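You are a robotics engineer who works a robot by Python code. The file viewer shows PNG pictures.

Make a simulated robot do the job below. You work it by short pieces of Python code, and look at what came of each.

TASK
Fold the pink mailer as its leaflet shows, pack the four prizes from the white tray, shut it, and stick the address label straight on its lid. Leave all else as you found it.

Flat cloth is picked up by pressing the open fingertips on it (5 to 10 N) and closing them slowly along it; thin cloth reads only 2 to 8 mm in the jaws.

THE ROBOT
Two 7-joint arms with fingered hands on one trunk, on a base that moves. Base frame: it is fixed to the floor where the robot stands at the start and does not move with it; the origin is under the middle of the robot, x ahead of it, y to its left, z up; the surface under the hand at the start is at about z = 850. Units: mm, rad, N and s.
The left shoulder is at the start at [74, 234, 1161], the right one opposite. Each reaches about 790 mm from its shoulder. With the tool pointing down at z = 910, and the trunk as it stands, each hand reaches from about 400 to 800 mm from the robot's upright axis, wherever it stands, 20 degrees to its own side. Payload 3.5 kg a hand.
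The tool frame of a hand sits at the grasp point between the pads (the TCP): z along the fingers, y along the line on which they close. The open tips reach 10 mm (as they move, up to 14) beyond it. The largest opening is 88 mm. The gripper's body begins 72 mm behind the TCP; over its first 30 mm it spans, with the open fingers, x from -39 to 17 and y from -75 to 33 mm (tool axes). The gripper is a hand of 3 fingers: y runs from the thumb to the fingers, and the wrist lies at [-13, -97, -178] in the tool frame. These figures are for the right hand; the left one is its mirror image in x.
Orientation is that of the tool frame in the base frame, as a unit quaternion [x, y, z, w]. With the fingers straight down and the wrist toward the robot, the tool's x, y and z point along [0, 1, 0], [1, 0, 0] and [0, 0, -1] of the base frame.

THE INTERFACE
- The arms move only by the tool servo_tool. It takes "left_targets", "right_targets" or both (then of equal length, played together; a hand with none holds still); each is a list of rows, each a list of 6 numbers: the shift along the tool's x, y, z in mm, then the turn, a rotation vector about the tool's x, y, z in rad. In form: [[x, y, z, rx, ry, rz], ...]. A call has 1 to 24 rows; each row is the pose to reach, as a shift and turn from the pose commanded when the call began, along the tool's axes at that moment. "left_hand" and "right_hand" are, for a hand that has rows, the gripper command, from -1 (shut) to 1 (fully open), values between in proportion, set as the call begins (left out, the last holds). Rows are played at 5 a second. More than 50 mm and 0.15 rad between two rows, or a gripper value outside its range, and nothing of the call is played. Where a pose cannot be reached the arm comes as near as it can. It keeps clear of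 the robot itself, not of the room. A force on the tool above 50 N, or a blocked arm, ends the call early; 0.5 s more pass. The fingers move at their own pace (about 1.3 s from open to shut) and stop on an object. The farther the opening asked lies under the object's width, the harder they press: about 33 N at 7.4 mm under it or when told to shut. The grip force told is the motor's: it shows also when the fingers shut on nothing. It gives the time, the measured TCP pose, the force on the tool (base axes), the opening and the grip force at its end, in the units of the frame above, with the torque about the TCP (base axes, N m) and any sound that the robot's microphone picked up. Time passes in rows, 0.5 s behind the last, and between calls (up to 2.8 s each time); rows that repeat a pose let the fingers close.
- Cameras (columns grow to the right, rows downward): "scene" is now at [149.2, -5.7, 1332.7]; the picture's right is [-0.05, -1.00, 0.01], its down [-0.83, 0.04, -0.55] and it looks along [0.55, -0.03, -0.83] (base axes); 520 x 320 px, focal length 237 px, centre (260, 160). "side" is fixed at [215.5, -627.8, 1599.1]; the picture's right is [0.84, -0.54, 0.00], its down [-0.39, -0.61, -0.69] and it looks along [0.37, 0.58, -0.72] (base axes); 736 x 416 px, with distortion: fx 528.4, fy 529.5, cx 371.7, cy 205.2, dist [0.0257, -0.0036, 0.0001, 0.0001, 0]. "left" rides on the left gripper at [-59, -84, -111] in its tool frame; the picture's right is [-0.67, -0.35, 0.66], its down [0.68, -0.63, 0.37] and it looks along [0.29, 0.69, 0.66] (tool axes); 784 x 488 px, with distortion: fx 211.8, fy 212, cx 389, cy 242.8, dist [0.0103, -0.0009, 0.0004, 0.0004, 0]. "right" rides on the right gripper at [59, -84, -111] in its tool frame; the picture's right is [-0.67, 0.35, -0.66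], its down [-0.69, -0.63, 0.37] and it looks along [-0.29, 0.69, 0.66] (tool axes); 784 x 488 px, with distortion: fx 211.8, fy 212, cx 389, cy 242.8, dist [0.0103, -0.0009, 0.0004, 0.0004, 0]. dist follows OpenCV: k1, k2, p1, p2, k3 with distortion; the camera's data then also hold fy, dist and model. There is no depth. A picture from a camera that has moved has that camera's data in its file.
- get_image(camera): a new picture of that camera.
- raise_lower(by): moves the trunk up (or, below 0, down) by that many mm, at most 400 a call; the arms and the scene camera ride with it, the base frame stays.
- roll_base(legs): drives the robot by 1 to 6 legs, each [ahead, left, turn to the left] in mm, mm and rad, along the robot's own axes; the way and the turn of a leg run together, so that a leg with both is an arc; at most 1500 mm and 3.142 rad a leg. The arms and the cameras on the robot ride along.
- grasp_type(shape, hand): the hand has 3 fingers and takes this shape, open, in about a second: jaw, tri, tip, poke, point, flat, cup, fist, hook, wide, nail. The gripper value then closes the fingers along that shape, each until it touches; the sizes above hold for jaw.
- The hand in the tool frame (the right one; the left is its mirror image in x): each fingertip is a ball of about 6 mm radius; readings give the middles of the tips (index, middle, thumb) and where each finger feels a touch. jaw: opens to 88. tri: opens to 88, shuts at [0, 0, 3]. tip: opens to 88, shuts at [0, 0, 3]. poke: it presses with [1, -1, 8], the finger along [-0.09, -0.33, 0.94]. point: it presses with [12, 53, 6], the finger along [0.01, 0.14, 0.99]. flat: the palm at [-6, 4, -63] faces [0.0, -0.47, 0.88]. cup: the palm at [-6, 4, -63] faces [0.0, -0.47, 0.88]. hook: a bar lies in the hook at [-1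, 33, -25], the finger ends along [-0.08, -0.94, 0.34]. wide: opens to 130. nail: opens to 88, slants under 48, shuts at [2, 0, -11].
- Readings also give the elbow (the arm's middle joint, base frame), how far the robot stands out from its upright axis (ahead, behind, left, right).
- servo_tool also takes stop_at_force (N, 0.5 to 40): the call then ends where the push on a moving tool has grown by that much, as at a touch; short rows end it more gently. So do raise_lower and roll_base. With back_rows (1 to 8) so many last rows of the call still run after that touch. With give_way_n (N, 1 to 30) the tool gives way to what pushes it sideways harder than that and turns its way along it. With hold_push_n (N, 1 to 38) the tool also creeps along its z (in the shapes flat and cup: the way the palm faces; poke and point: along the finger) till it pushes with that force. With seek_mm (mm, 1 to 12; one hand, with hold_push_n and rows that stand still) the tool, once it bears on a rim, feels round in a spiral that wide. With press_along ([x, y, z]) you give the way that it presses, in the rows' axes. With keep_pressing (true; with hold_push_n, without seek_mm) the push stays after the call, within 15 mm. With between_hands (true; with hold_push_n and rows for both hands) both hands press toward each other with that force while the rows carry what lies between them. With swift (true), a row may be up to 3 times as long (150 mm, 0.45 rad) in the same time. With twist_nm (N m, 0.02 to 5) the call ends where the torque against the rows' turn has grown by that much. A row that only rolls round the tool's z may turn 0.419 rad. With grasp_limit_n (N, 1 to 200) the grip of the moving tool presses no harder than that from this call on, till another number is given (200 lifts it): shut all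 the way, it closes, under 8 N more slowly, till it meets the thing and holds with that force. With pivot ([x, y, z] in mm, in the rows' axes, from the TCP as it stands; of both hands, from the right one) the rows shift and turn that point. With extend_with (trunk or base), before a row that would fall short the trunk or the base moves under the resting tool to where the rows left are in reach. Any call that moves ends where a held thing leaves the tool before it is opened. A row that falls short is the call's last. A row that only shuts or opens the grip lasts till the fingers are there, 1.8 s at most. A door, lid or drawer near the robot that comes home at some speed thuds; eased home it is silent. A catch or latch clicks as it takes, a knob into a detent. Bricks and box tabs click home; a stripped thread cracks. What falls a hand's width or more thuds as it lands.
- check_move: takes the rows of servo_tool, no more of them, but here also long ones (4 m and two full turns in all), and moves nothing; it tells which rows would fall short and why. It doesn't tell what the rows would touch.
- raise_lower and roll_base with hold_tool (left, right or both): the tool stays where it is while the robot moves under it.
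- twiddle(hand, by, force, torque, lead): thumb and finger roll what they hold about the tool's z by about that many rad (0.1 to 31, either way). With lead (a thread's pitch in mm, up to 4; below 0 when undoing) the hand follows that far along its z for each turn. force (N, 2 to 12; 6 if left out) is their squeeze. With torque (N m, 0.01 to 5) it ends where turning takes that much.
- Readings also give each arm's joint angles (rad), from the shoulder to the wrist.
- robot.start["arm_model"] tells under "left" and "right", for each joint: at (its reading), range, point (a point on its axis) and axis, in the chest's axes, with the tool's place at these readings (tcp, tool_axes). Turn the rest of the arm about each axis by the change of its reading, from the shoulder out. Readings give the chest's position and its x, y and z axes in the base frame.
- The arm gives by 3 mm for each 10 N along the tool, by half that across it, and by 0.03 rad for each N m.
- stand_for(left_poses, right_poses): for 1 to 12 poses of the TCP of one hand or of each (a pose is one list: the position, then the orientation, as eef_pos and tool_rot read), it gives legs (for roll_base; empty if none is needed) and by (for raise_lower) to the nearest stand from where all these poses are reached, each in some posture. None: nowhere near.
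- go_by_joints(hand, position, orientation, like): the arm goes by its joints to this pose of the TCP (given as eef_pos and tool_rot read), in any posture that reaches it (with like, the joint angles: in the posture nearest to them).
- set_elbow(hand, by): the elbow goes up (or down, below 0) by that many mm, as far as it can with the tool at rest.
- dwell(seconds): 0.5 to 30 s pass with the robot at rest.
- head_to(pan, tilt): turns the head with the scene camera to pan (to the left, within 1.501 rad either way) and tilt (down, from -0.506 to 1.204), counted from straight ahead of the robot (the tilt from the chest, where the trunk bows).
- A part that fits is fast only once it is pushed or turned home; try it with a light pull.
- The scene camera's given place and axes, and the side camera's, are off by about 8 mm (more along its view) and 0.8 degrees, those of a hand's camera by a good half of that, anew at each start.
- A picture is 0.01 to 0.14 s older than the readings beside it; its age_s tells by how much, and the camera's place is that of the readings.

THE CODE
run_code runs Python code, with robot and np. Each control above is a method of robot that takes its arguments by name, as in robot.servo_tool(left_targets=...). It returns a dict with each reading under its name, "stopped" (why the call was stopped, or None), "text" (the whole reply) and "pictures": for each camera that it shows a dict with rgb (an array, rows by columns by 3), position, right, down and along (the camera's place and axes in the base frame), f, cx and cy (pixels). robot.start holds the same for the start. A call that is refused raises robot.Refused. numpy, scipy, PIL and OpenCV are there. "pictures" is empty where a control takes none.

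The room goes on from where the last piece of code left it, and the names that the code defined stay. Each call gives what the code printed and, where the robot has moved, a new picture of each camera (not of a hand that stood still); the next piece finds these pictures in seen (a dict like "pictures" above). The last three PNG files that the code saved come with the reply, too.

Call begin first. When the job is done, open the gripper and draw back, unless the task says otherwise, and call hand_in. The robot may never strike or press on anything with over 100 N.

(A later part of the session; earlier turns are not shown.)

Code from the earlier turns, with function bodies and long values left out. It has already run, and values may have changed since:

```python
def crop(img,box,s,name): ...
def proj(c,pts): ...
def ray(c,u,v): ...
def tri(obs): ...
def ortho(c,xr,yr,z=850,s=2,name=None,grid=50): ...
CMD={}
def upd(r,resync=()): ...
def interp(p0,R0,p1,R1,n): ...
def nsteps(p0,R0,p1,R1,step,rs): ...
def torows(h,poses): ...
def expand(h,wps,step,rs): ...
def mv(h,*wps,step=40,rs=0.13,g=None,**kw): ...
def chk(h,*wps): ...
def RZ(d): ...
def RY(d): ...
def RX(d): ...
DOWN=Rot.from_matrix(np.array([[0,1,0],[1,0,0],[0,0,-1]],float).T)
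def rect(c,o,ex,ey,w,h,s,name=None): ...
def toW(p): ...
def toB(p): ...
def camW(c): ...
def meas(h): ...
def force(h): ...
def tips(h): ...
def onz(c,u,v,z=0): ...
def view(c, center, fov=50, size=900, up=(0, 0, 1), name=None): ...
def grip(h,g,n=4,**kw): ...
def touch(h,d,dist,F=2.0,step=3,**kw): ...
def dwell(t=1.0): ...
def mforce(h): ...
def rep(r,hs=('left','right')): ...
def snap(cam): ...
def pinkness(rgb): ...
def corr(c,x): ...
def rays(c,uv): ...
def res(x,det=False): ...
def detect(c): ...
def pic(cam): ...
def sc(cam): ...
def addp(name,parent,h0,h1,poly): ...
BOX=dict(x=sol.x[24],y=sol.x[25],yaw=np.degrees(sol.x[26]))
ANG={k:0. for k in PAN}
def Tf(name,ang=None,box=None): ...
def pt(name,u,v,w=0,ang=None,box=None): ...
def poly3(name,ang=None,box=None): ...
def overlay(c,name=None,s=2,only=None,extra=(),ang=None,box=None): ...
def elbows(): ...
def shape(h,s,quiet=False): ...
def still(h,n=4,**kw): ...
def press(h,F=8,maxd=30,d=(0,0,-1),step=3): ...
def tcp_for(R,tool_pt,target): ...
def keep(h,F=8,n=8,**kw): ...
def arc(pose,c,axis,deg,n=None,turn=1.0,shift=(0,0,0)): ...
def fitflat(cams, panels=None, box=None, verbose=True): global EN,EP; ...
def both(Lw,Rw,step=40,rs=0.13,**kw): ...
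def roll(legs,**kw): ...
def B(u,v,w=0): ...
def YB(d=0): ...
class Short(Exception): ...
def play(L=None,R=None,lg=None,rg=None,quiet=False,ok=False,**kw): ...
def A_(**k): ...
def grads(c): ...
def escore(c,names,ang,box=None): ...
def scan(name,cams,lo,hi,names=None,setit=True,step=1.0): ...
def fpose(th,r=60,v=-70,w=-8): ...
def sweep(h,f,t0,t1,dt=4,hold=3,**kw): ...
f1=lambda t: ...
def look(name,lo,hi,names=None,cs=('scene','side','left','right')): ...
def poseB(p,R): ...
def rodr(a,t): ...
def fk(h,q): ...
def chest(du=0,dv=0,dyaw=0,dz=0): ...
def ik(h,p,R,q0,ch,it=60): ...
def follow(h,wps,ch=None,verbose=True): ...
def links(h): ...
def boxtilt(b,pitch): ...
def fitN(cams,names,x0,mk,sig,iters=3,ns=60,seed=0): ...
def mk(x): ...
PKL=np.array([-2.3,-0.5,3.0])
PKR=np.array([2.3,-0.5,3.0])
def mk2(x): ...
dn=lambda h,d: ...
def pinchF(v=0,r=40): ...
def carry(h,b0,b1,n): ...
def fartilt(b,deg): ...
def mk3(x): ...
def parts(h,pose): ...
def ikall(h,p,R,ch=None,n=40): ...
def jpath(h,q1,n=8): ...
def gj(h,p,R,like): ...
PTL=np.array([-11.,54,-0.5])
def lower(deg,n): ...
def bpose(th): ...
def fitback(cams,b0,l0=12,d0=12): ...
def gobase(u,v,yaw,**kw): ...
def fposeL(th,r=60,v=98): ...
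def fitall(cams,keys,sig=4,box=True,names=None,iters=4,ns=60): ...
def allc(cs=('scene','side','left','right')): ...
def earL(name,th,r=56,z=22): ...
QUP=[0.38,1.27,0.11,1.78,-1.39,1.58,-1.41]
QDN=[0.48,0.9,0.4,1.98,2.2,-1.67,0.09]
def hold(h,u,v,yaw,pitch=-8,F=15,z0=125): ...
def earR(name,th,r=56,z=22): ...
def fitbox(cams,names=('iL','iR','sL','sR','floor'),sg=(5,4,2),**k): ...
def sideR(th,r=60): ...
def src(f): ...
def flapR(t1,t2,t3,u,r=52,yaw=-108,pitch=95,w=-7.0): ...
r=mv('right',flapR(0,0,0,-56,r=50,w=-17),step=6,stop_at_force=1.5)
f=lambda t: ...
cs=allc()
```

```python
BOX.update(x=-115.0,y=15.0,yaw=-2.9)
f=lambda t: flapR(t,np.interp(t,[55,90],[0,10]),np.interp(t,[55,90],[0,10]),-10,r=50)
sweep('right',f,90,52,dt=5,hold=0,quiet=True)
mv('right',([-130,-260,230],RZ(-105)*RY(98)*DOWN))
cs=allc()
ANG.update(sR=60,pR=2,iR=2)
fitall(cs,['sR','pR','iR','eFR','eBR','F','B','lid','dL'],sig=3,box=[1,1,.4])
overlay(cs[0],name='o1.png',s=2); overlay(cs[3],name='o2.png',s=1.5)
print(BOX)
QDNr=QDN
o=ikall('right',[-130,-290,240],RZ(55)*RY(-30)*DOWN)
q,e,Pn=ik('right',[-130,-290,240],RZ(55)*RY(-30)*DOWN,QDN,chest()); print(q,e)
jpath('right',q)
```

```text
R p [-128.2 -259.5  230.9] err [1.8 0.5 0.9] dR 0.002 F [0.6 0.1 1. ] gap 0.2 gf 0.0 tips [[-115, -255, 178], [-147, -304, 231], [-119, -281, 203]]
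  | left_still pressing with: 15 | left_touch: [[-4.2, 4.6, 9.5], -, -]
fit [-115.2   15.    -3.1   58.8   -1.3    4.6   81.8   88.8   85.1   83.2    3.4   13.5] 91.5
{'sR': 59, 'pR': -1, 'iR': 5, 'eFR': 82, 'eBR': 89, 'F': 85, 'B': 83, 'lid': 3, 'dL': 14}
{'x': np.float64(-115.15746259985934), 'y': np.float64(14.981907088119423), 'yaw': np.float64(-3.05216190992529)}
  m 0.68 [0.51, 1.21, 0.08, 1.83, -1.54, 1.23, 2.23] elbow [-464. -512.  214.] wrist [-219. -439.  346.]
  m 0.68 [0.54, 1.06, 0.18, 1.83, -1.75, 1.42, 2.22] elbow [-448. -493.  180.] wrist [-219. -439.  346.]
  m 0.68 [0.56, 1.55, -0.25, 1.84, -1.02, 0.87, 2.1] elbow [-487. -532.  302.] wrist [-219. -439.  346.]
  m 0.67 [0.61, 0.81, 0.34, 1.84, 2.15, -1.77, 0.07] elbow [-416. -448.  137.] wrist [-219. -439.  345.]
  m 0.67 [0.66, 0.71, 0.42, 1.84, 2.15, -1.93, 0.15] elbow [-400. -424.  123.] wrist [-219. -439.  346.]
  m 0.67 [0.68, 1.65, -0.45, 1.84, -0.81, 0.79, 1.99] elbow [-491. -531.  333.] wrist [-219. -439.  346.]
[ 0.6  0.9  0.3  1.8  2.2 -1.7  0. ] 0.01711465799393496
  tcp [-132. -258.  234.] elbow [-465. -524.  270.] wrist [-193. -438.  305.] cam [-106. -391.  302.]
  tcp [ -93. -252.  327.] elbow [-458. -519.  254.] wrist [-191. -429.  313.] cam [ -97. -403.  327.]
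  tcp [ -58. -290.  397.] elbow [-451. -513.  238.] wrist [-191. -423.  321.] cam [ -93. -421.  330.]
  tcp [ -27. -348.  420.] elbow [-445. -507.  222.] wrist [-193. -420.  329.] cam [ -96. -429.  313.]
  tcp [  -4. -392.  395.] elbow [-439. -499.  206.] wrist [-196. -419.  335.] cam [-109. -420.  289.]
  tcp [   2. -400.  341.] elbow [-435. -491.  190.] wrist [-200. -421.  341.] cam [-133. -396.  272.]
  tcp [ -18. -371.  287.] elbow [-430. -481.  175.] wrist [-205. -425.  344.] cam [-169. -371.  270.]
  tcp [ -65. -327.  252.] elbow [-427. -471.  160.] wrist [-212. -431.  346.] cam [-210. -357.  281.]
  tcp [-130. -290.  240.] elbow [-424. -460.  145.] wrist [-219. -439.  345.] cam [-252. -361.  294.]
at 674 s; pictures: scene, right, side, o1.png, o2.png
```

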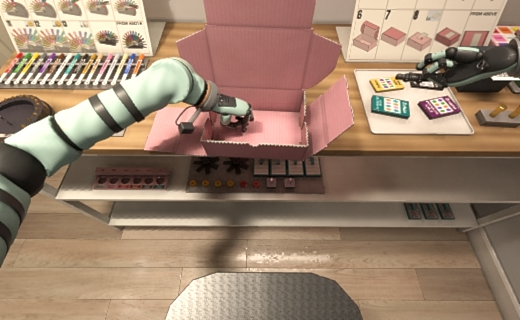

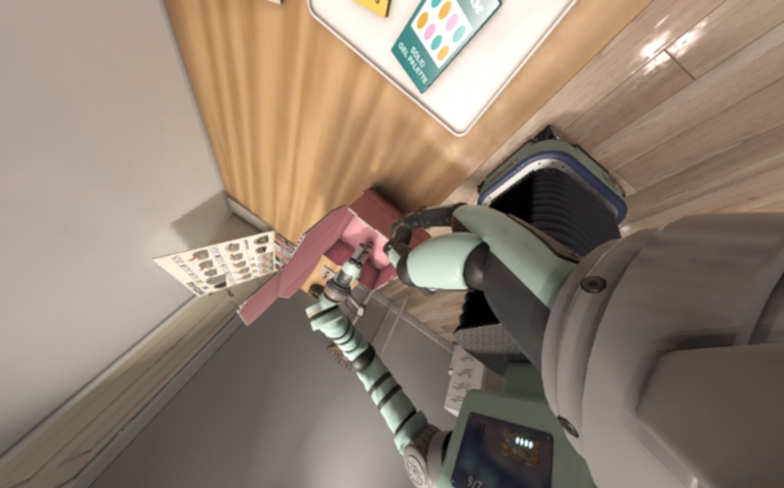

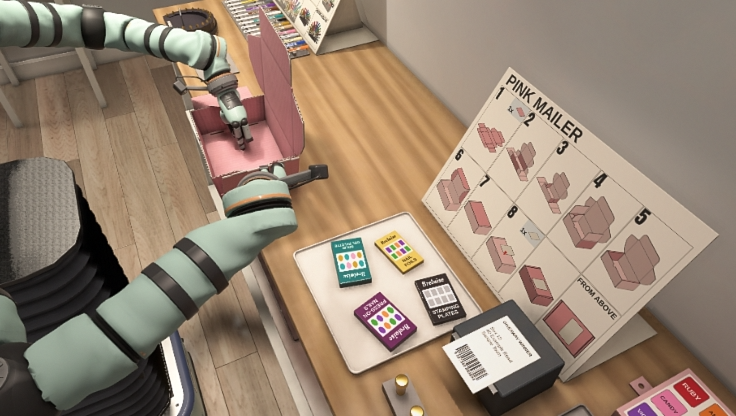

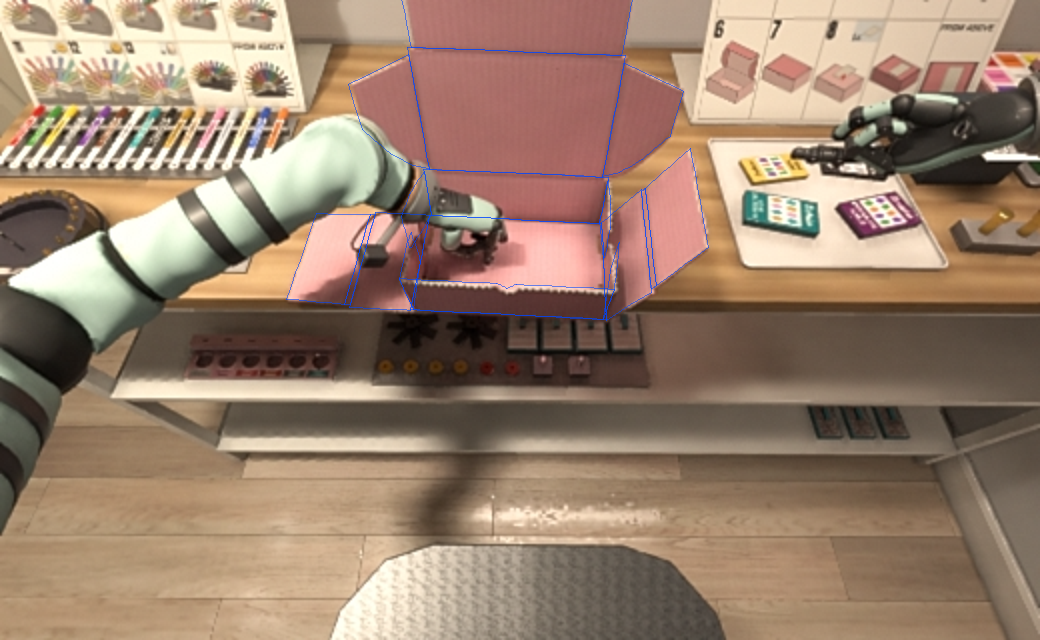

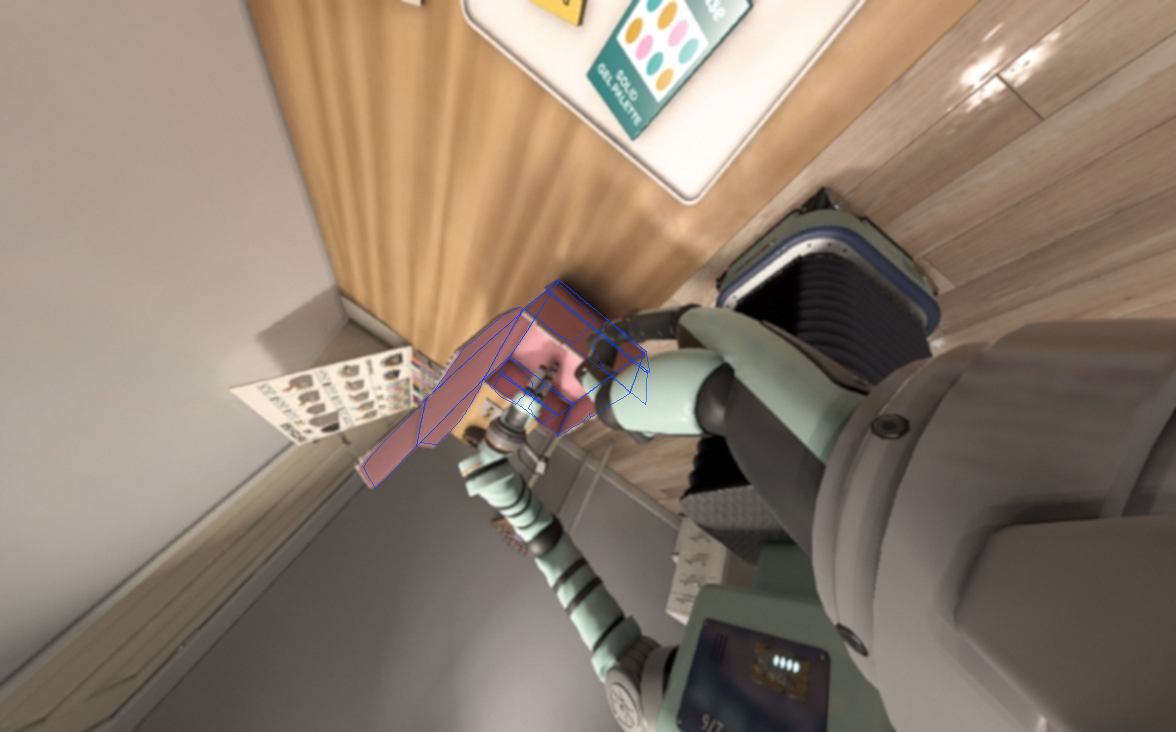

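```python
R=YB(-76)*RY(-8)*DOWN
mv('left',(tcp_for(R,PKL,B(0,32,50)),R),quiet=True)
gj('right',[-130,-290,240],RZ(55)*RY(-30)*DOWN,q)
shape('right','poke',quiet=True)
mv('left',(tcp_for(R,PKL,B(-50,85,48)),R),step=20,quiet=True)
mv('left',(tcp_for(R,PKL,B(-87,85,48)),R),step=3,stop_at_force=2)
mv('left',(tcp_for(R,PKL,B(-60,85,55)),R),(tcp_for(R,PKL,B(-60,85,150)),R),step=25,quiet=True)
cs=allc()
BOX.update(x=-124,yaw=1)
fitall(cs,['sR','F','B','lid'],sig=1.5,box=[4,4,2])
fitall(cs,['sR','eFL','eBL','F','B','lid','dL'],sig=3,box=[1,1,.4])
overlay(cs[0],name='o1.png',s=2); overlay(cs[2],name='o2.png',s=1.5)
print(BOX,pt('iL',-68,266,0))
```

```text
R p [-129.6 -290.   239.1] err [0. 0. 0.] dR 0.000 F [0.8 0.1 0.7] gap 0.2 gf 0.0 tips [[-113, -245, 266], [-141, -318, 277], [-135, -272, 271]]
elbows [-314.3  385.7  192.3] [-476.6 -526.8  251.5] jL [1.07, 0.785, -0.883, 1.646, 1.866, -1.136, -0.216] jR [0.485, 1.367, -0.01, 1.857, 2.386, -1.059, -0.349]
L p [-196.   106.3   48.1] err [-0.7  1.5 -2.9] dR 0.002 F [-0.  -0.9  0.4] gap 0.1 gf 0.0 tips [[-198, 106, 46], [-189, 116, 86], [-202, 113, 81]]
  | left_touch: [-, -, [-2.3, -30.9, -29.2]]
fit [-130.4   27.7   -0.1   57.7   81.2   81.3    6.7] 101.5
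{'sR': 58, 'F': 81, 'B': 81, 'lid': 7}
fit [-130.2   27.7   -0.    58.1   87.1   76.1   80.7   82.2    5.6   11.4] 102.2
{'sR': 58, 'eFL': 87, 'eBL': 76, 'F': 81, 'B': 82, 'lid': 6, 'dL': 11}
{'x': np.float64(-130.18502080615897), 'y': np.float64(27.69436724111093), 'yaw': np.float64(-0.04280448540964491)} [-198.   293.7    1. ]
at 686 s; pictures: scene, right, left, side, o1.png, o2.png
```

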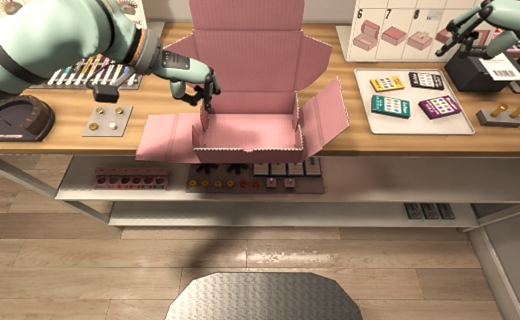

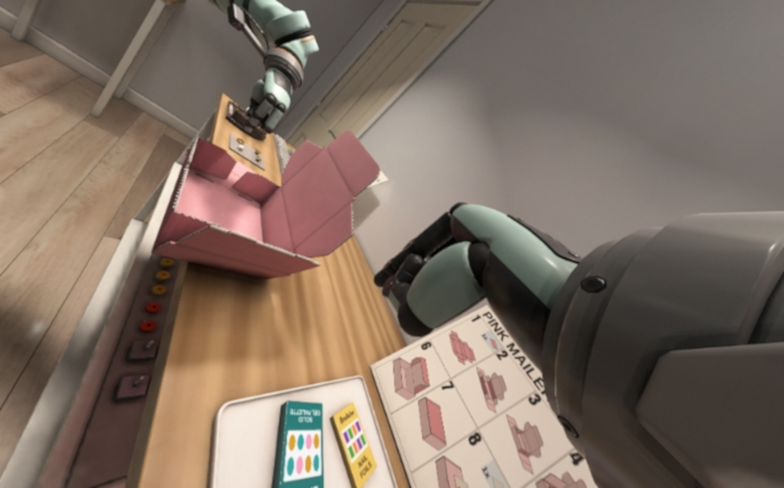

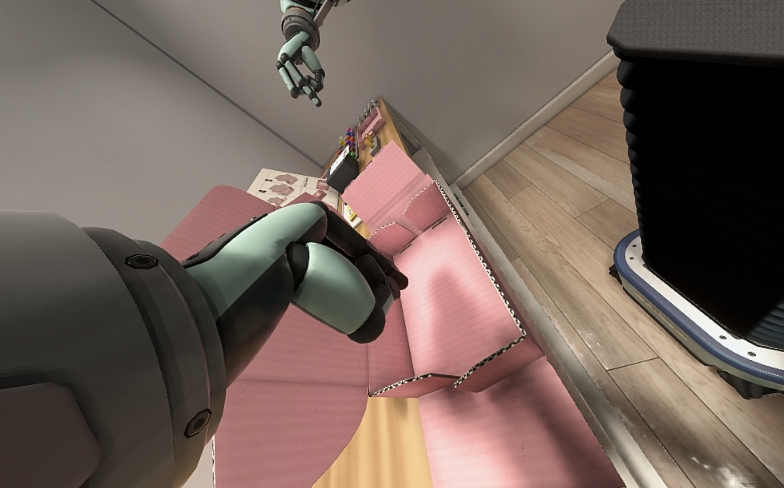

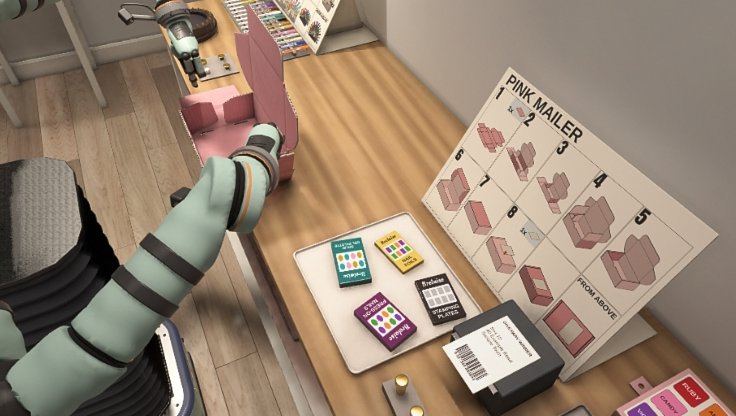

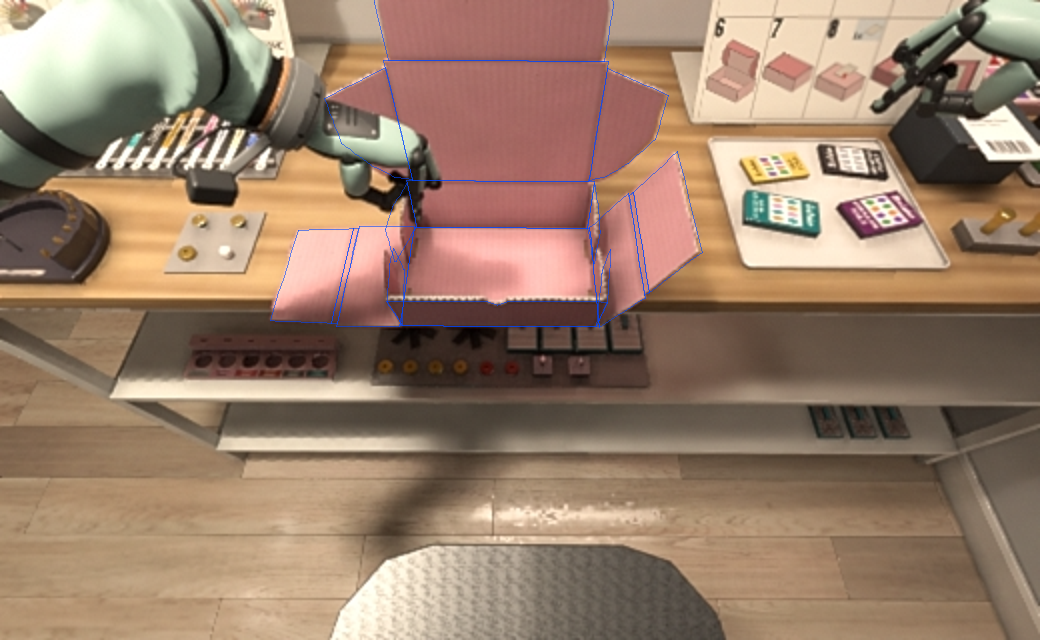

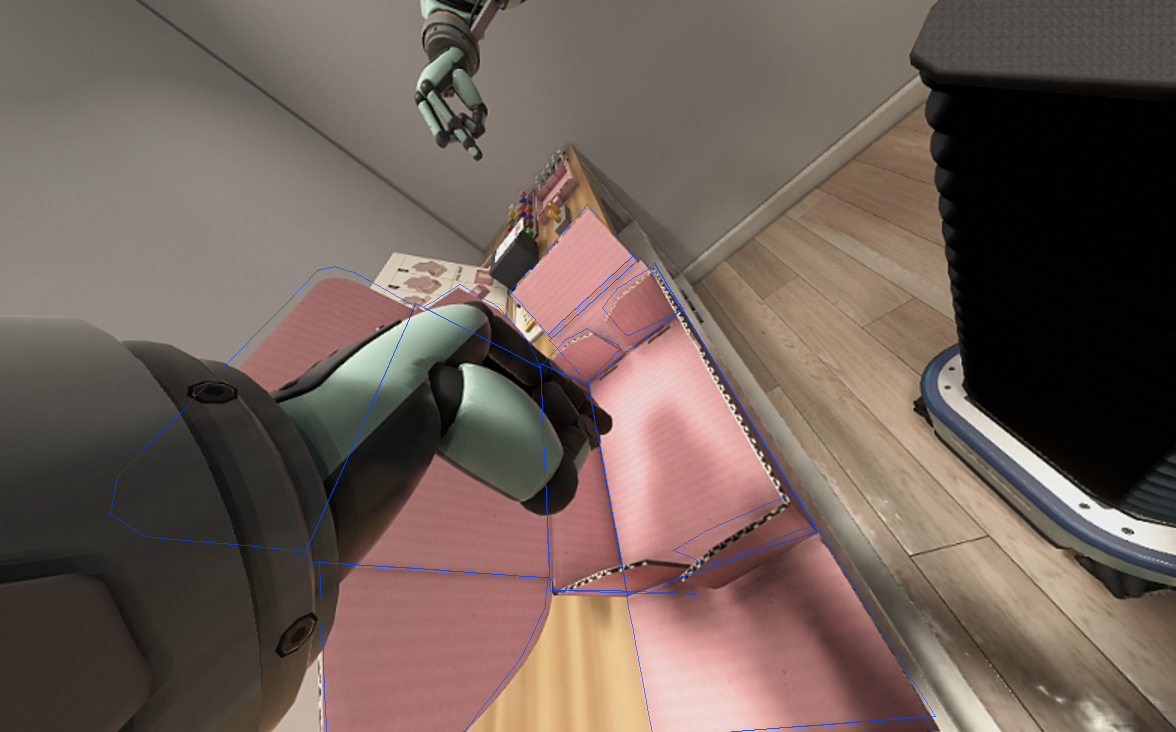

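```python
scan('eFL',[cs[2],cs[0],cs[3]],55,100); scan('eBL',[cs[2],cs[0],cs[3]],55,100)
RLn=RZ(-55)*RY(-30)*DOWN; RUL=RZ(105)*RY(98)*DOWN
mv('left',([-150,300,240],RLn),quiet=True)
shape('left','point',quiet=True)
q,e,Pn=ik('left',[-140,300,240],RUL,QUP,chest()); print(q,e)
jpath('left',q)
```

```text
eFL [(78.0, 98.5), (75.0, 91.7), (82.0, 89.3)]
eBL [(89.0, 105.7), (95.0, 76.7), (75.0, 55.2)]
[ 0.4  1.3  0.   1.7 -1.4  1.6 -1.5] 0.007928113685881304
  tcp [-154.  302.  242.] elbow [-511.  538.  287.] wrist [-244.  451.  347.] cam [-276.  373.  296.]
  tcp [-83. 358. 259.] elbow [-507.  537.  278.] wrist [-239.  456.  343.] cam [-230.  390.  271.]
  tcp [-42. 404. 310.] elbow [-503.  535.  269.] wrist [-234.  461.  340.] cam [-186.  418.  266.]
  tcp [-35. 420. 374.] elbow [-498.  533.  260.] wrist [-229.  466.  336.] cam [-151.  447.  280.]
  tcp [-55. 401. 421.] elbow [-493.  531.  252.] wrist [-224.  470.  332.] cam [-129.  464.  305.]
  tcp [-87. 358. 429.] elbow [-488.  528.  243.] wrist [-219.  473.  327.] cam [-120.  466.  329.]
  tcp [-115.  313.  392.] elbow [-482.  525.  235.] wrist [-213.  476.  322.] cam [-118.  455.  339.]
  tcp [-132.  290.  322.] elbow [-477.  522.  227.] wrist [-207.  478.  317.] cam [-117.  440.  331.]
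  tcp [-140.  300.  240.] elbow [-471.  518.  219.] wrist [-201.  480.  311.] cam [-114.  433.  308.]
at 690 s; pictures: scene, left, side
```

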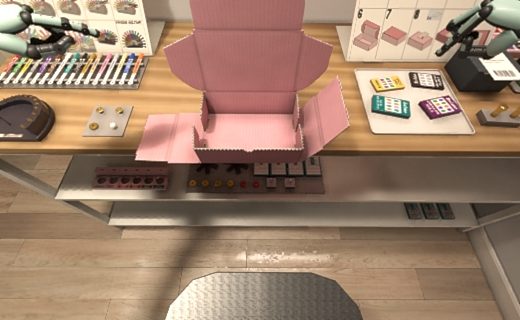

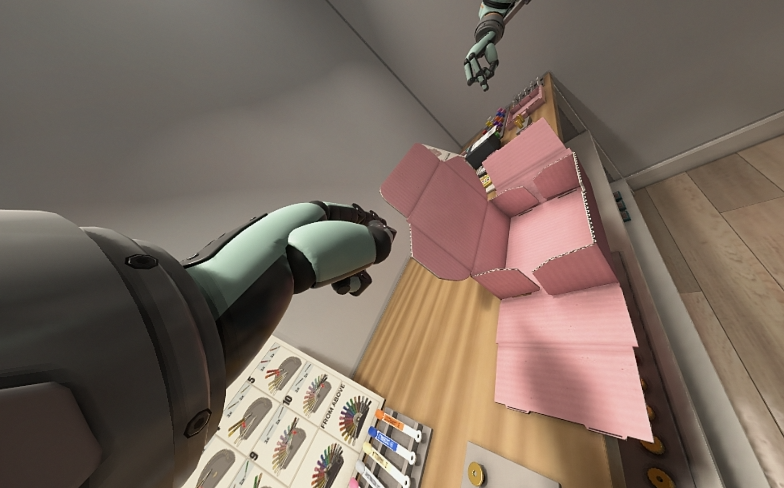

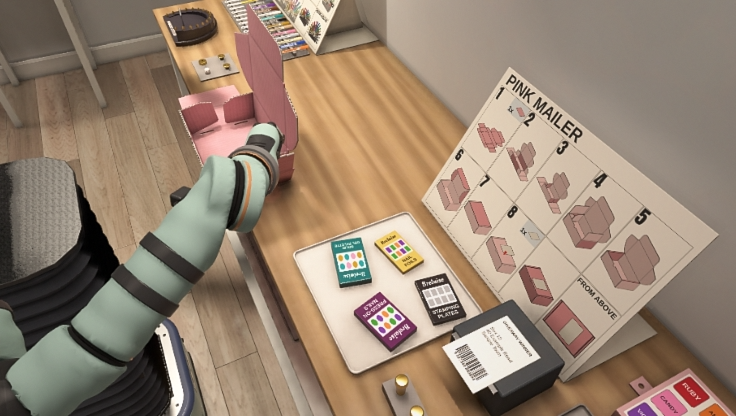

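```python
gj('left',[-140,300,240],RUL,q)
Rv=RZ(100)*RY(70)*DOWN
cam=np.array([-59,-84,-111.])
p=B(70,370,230)-Rv.apply(cam)
print(p,parts('left',(p,Rv)),p+Rv.apply(PTL))
follow('left',[(p,Rv)])
```

```text
L p [-138.8  299.3  239.8] err [0. 0. 0.] dR 0.000 F [-0.2 -0.2  0.7] gap 0.1 gf 0.1 tips [[-125, 295, 187], [-159, 344, 239], [-129, 321, 211]]
elbows [-475.4  521.5  224.6] [-475.1 -526.2  247.7] jL [0.433, 1.293, 0.026, 1.691, -1.363, 1.576, -1.485] jR [0.49, 1.354, -0.009, 1.852, 2.377, -1.073, -0.34]
[-104.9  313.   113.1] {'cam': array([-60., 398., 230.]), 'flange': array([-133.,  415.,  212.]), 'wrist': array([-141.,  443.,  265.]), 'knuckle': array([-118.,  390.,  106.])} [-97.3 333.5  62.5]
  l err 0 q [0.76, 1.28, -0.49, 1.52, -1.76, 1.67, -1.61] elbow [-421.  503.  244.] wrist [-140.  443.  265.]
at 694 s; pictures: scene, left, side
```

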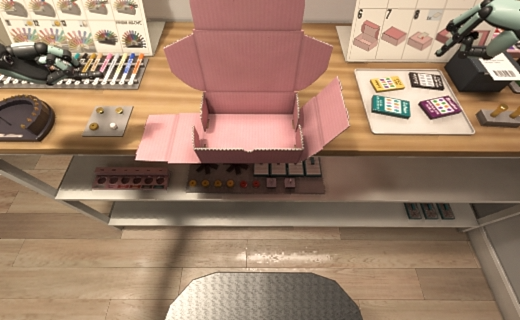

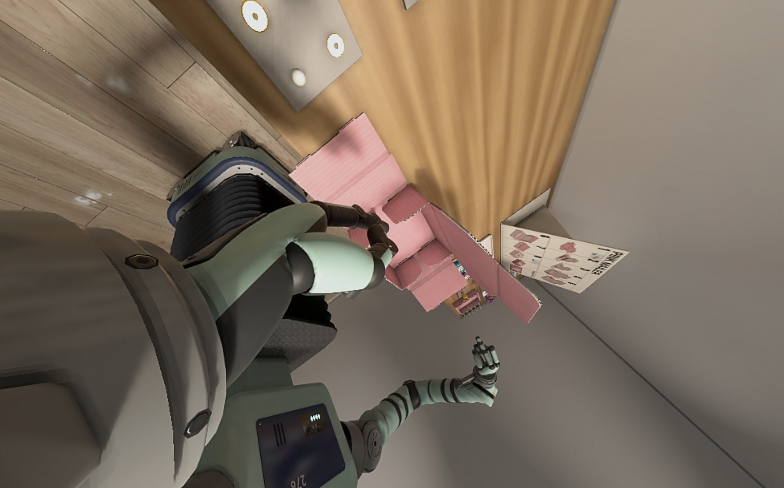

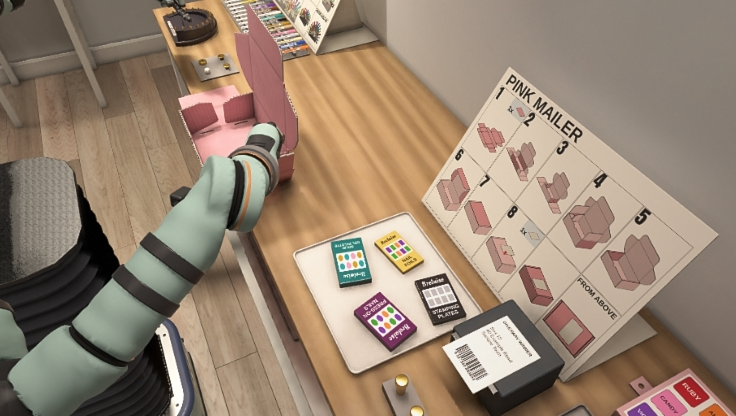

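```python
Rv=RZ(100)*RY(85)*DOWN
p=B(70,330,215)-Rv.apply(cam)
print(p,p+Rv.apply(PTL))
mv('left',(p,Rv),quiet=True)
cs=allc()
c=cs[2]; print(c['position'] if 'position' in c else c.keys())
fitall(cs,['B','lid','dL'],sig=2,box=[1,1,.4],names=['B','lid','dL','tuck','sL','iL','floor','F'])
view(c,B(70,170,90),fov=60,size=900,name='v1.png')
overlay(c,name='o2.png',s=2,only=['dL','lid','sL','iL','B'])
Ti=np.linalg.inv(Tf('floor'))
for uv in [(155,124),(175,146),(208,169),(259,169)]: print(uv,(Ti@np.r_[pt('dL',*uv,0),1])[:3])
```

```text
[-100.1  245.7  121.6] [-90.2 252.7  67.9]
[-58.1 353.2 217.6]
fit [-127.8   27.2   -0.    82.8    5.5   13.3] 111.9
{'B': 83, 'lid': 5, 'dL': 13}
(155, 124) [ 79.  123.5  80.6]
(175, 146) [ 74.6 144.9 100.7]
(208, 169) [ 70.3 167.3 133.8]
(259, 169) [ 71.9 167.3 184.8]
at 696 s; pictures: scene, left, side, v1.png, o2.png
```

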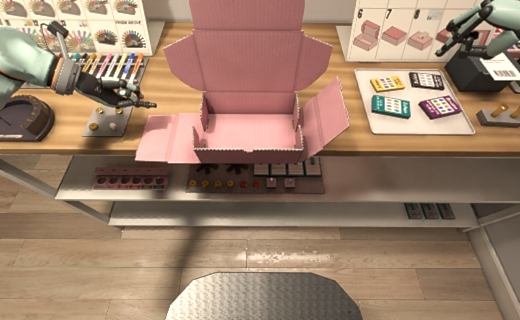

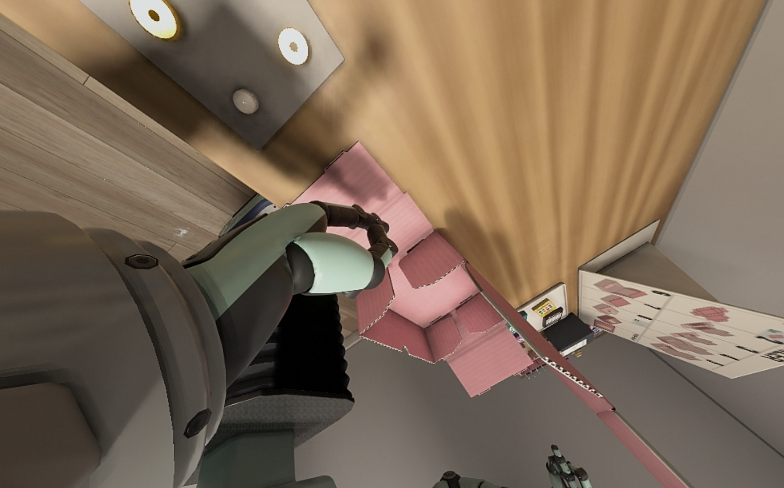

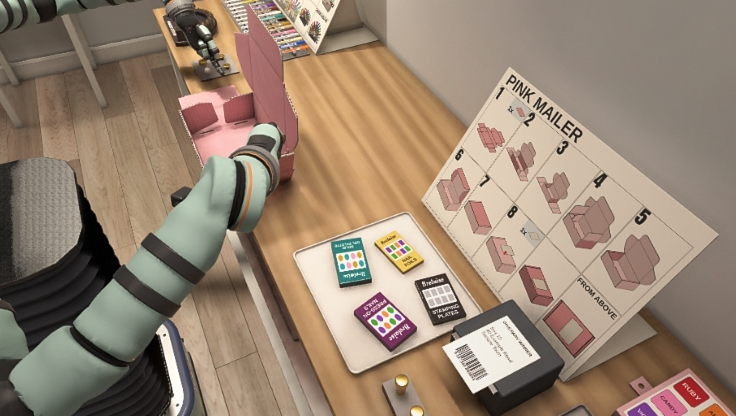

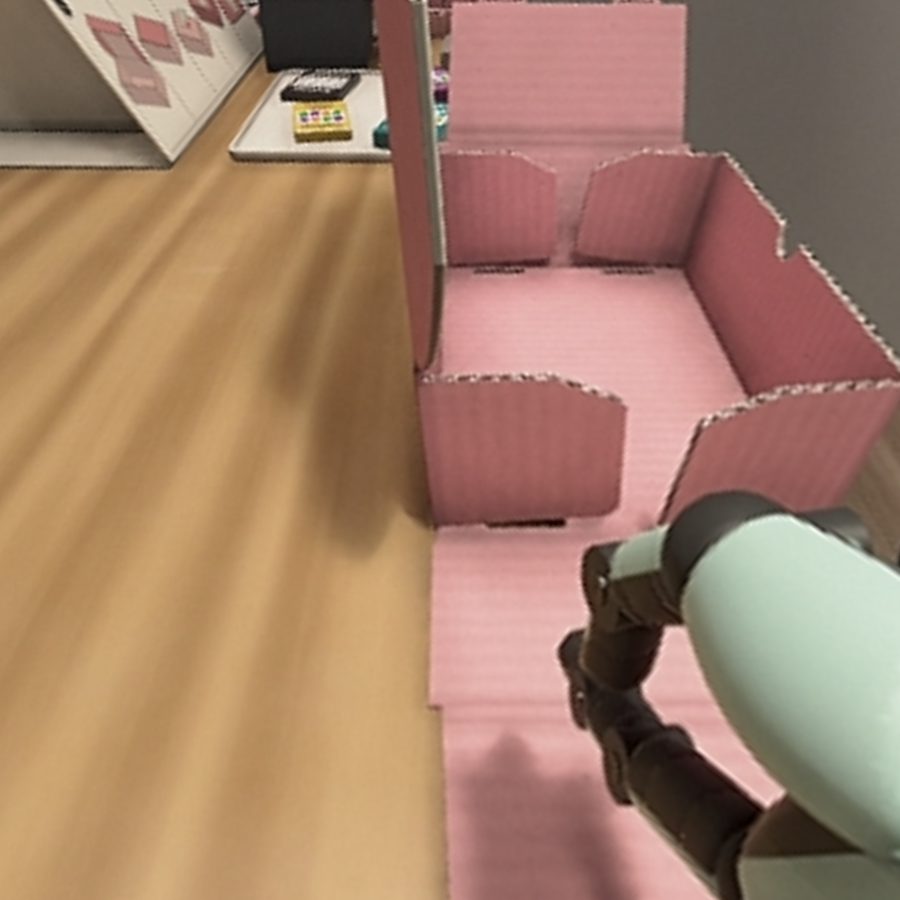

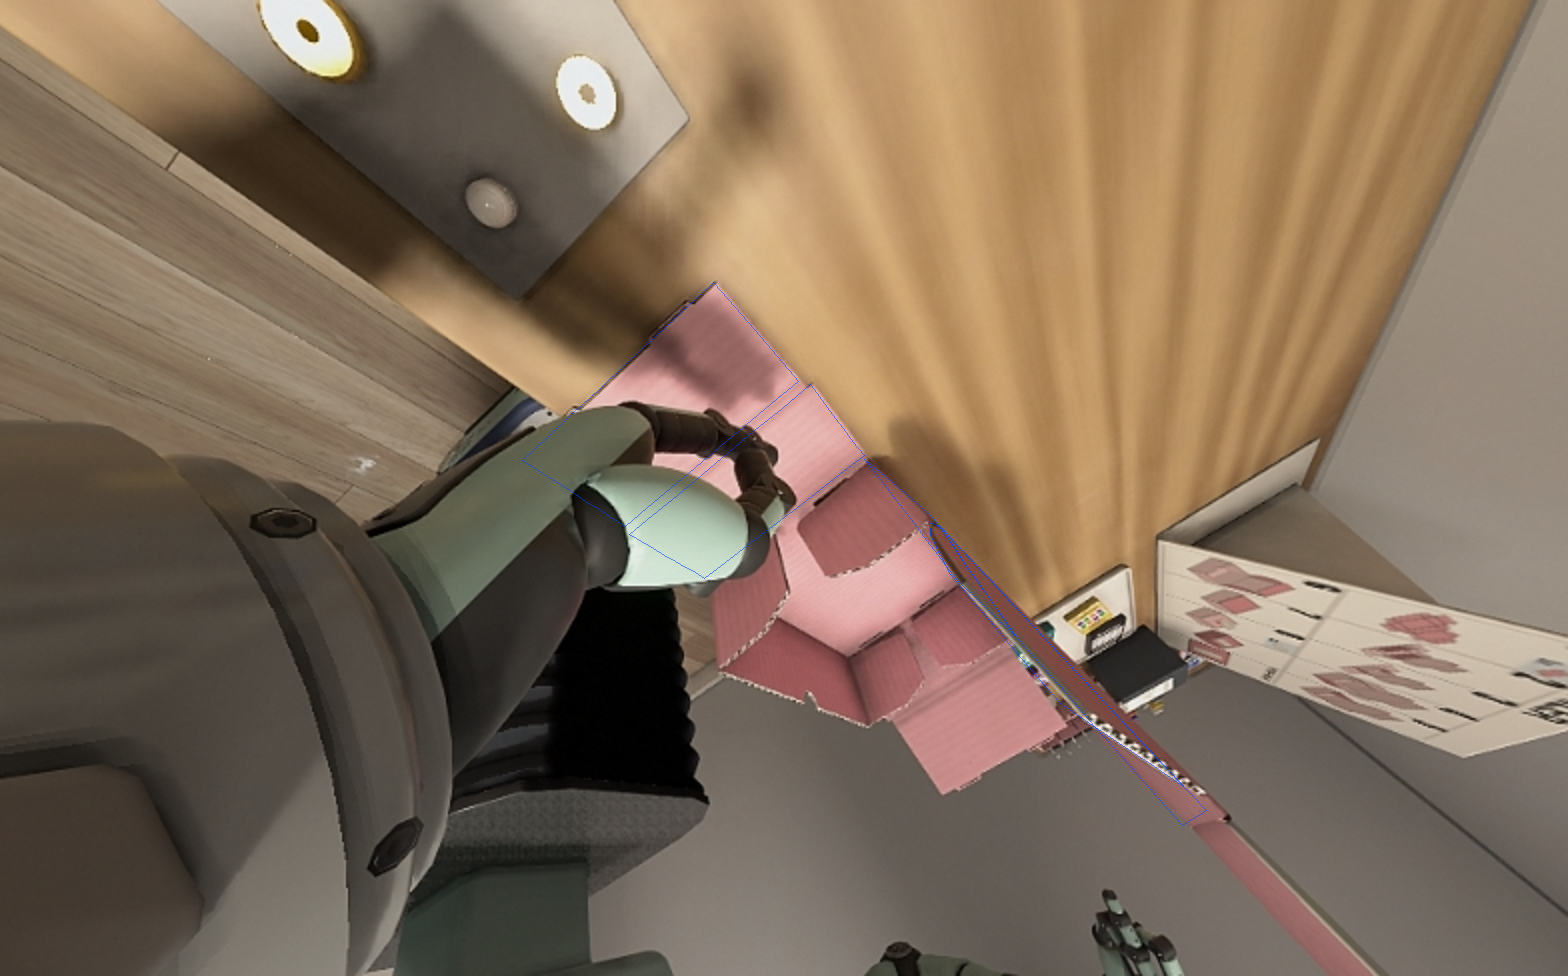

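```python
def flapL(t1,t2,t3,u,r=52,yaw=108,pitch=95,w=-7.0):
    R=YB(yaw)*RY(pitch)*DOWN
    return tcp_for(R,PTL,pt('iL',u,195+r,w,A_(sL=t1,pL=t2,iL=t3))),R
follow('left',[flapL(0,0,0,-105,w=60),flapL(0,0,0,-105,w=-18),flapL(0,0,0,-58,w=-18),flapL(20,12,12,-50),flapL(50,12,12,-25),flapL(90,12,12,-20)])
R=YB(80)*RY(0)*DOWN
wps=[(tcp_for(R,PKR,B(0,-20,200)),R),(tcp_for(R,PKR,B(0,-20,25)),R),(tcp_for(R,PKR,B(48,-20,8)),R)]
follow('right',wps); print(parts('right',wps[-1]))
print(pt('iL',-68,266,0),pt('iL',-56,245,0))
```

```text
l err 0 q [-0.18, 1.23, 0.18, 2.08, -1.37, 1.2, -1.47] elbow [-590.  525.  198.] wrist [-314.  447.  196.]
  l err 0 q [-0.14, 1.12, -0.02, 1.95, -1.43, 1.16, -1.62] elbow [-590.  511.  163.] wrist [-313.  448.  118.]
  l err 0 q [0.06, 1.1, -0.13, 1.81, -1.45, 1.2, -1.62] elbow [-545.  506.  154.] wrist [-266.  448.  118.]
  l err 0 q [0.11, 1.21, -0.03, 1.95, -1.43, 1.21, -1.41] elbow [-532.  519.  184.] wrist [-258.  432.  196.]
  l err 0 q [0.34, 1.22, -0.12, 2.0, -1.49, 1.19, -1.15] elbow [-486.  514.  195.] wrist [-234.  387.  246.]
  l err 0 q [0.6, 1.12, -0.34, 2.12, -1.72, 1.1, -0.77] elbow [-429.  490.  189.] wrist [-229.  299.  266.]
  r err 0 q [1.51, 0.71, -0.93, 1.6, 2.08, -1.46, 0.19] elbow [-264. -332.  301.] wrist [-130.  -90.  381.]
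  r err 0 q [1.18, 0.6, -1.0, 1.56, 1.73, -1.22, -0.03] elbow [-287. -330.  193.] wrist [-130.  -90.  206.]
  r err 0 q [1.21, 0.5, -0.98, 1.27, 1.81, -1.23, -0.24] elbow [-279. -299.  191.] wrist [-82. -90. 189.]
{'cam': array([-150.,  -65.,  122.]), 'flange': array([-78., -51., 144.]), 'wrist': array([-82., -90., 189.]), 'knuckle': array([-72.,  40.,  82.])}
[-195.6  293.3    1. ] [-183.6  272.3    1. ]
at 696 s; pictures: none, as the robot has not moved
```

```python
R=YB(78)*RY(0)*DOWN
mv('right',(tcp_for(R,PKR,B(-10,-15,230)),R),quiet=True)
r=mv('right',(tcp_for(R,PKR,B(-5,-15,22)),R),step=20,stop_at_force=3,quiet=True); print(r['stopped'])
r=mv('right',(tcp_for(R,PKR,B(30,-15,16)),R),step=5,stop_at_force=1.5); print(r['stopped'])
cs=allc()
view(cs[2],B(70,170,90),fov=75,size=900,name='v1.png')
elbows()
```

```text
None
R p [-95.6  10.7  19.5] err [-0.2 -1.6  0.5] dR 0.008 F [-0.4 -0.3 -0.1] gap 0.2 gf 0.1 tips [[-97, 12, 16], [-88, 6, 60], [-100, 10, 53]]
None
elbows [-420.3  487.4  198. ] [-284.3 -311.2  189.6] jL [0.661, 1.136, -0.361, 1.6, -1.651, 1.536, -1.511] jR [1.194, 0.534, -0.974, 1.417, 1.73, -1.232, -0.073]
at 709 s; pictures: scene, right, side, v1.png
```

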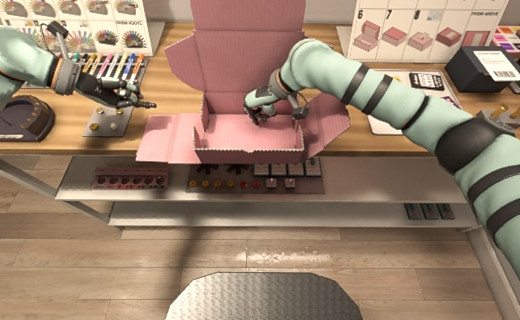

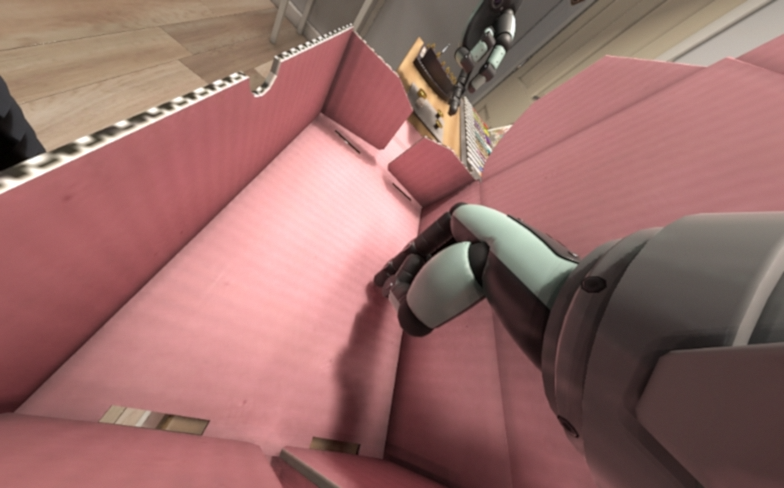

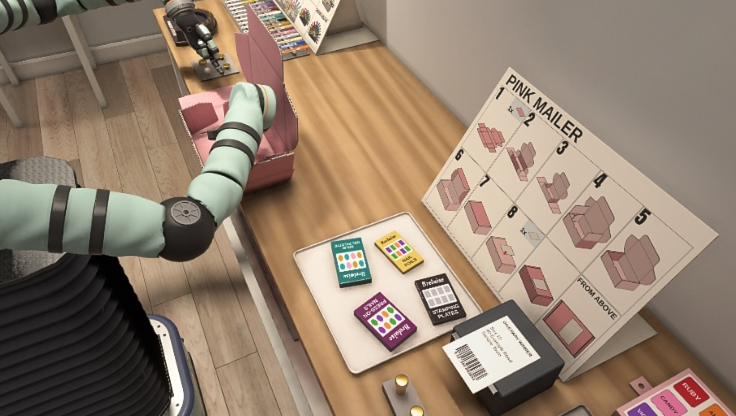

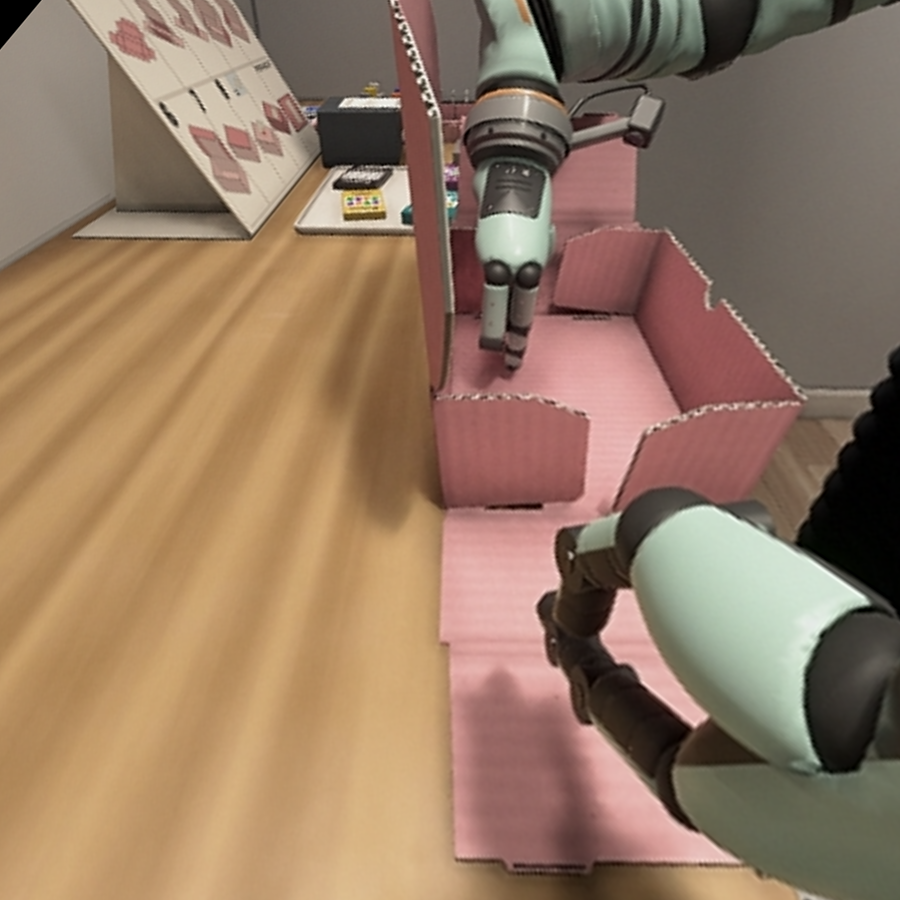

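```python
r=mv('right',(tcp_for(R,PKR,B(49,-15,14)),R),step=5,quiet=True)
touch('right',[0,0,-1],20,F=2,step=2,quiet=True); keep('right',12,n=5,press_along=dn('right',[0,0,-1]),quiet=True)
CMD['right']=(CMD['right'][0],CMD['right'][1])
p0,R0=CMD['right']; print(p0,meas('right')[0])
tp=p0+R0.apply(PKR)
ps=arc((p0,R0),tp,[0,1,0],7,n=4)
play(R=ps+[ps[-1]]*4,hold_push_n=15,keep_pressing=True,press_along=dn('right',[0,0,-1]))
cs=allc()
view(cs[2],B(70,170,90),fov=60,size=900,name='v1.png')
```

```text
[-76.9  14.2  12.9] [-76.9  14.2  12.9]
R p [-76.3  13.5  10.2] err [ 0.2 -0.7 -2.4] dR 0.000 F [ 2.1  0.1 14.4] gap 0.2 gf 0.1 tips [[-78, 14, 8], [-64, 8, 49], [-78, 13, 45]]
  | right_still pressing with: 15 | right_touch: [[4.4, 2.8, 9.5], -, -]
at 716 s; pictures: scene, right, side, v1.png
```

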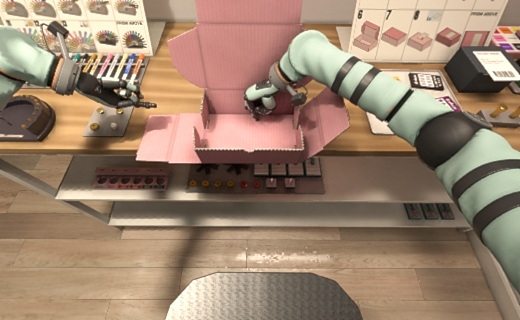

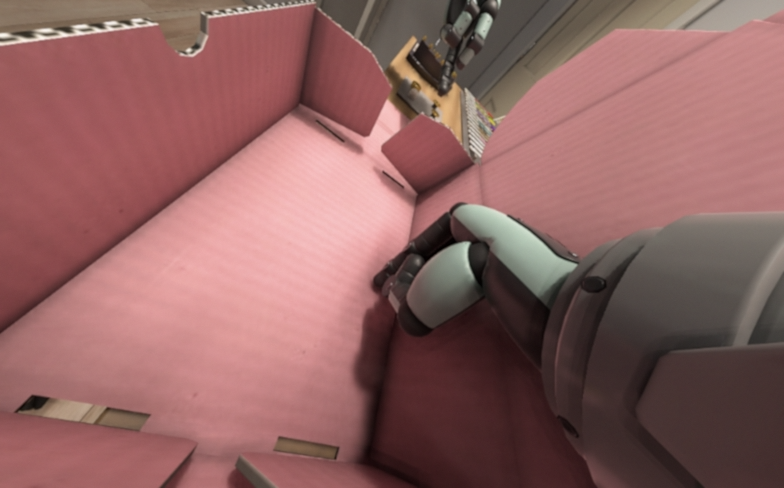

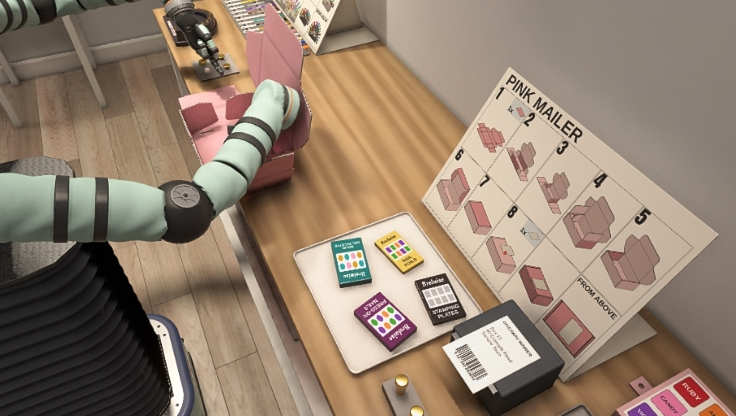

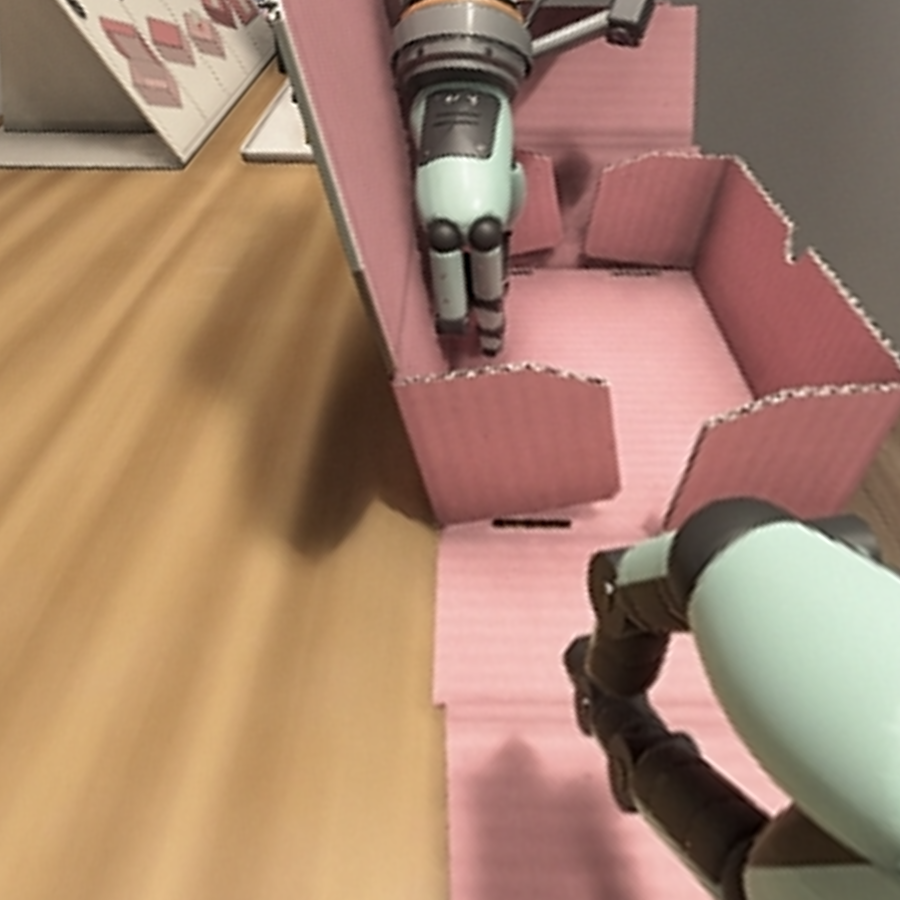

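```python
CMD['right']=(meas('right')[0]*[0,0,1]+CMD['right'][0]*[1,1,0],CMD['right'][1])
p0,R0=CMD['right']; tp=p0+R0.apply(PKR)
ps=arc((p0,R0),tp,[0,1,0],-4.5,n=3)
play(R=ps+[ps[-1]]*3,hold_push_n=15,keep_pressing=True,press_along=dn('right',[0,0,-1]))
cs=allc()
view(cs[2],B(70,170,90),fov=60,size=700,name='v1.png')
ANG.update(B=80,lid=2)
fitall(cs,['B','lid','F'],sig=3,box=[2,2,.8],names=['B','lid','dL','tuck','sL','iL','floor','F'])
mv('left',flapL(0,0,0,-108,w=80),flapL(0,0,0,-108,w=-18),step=35)
print(pt('iL',-68,266,0),pt('iL',-56,245,0))
```

```text
R p [-75.8  13.3  10.5] err [ 0.8 -0.2  0.1] dR 0.006 F [ 1.2 -1.4 15.7] gap 0.2 gf 0.0 tips [[-77, 14, 8], [-67, 8, 50], [-80, 13, 45]]
  | right_still pressing with: 15 | right_touch: [[4.0, 3.0, 9.3], -, -]
fit [-128.5   29.9    0.1   75.8    4.3   83.5] 89.2
{'B': 76, 'lid': 4, 'F': 84}
L p [-247.8  275.4   37.8] err [ 1.  -1.9  1. ] dR 0.005 F [-0.4  0.4  0.5] gap 0.1 gf 0.0 tips [[-235, 275, -15], [-271, 319, 40], [-240, 299, 10]]
  | right_still pressing with: 15 | right_touch: [[3.6, 0.1, 8.0], -, -]
[-197.1  295.8    1. ] [-185.   274.8    1. ]
at 720 s; pictures: scene, right, left, side, v1.png
```

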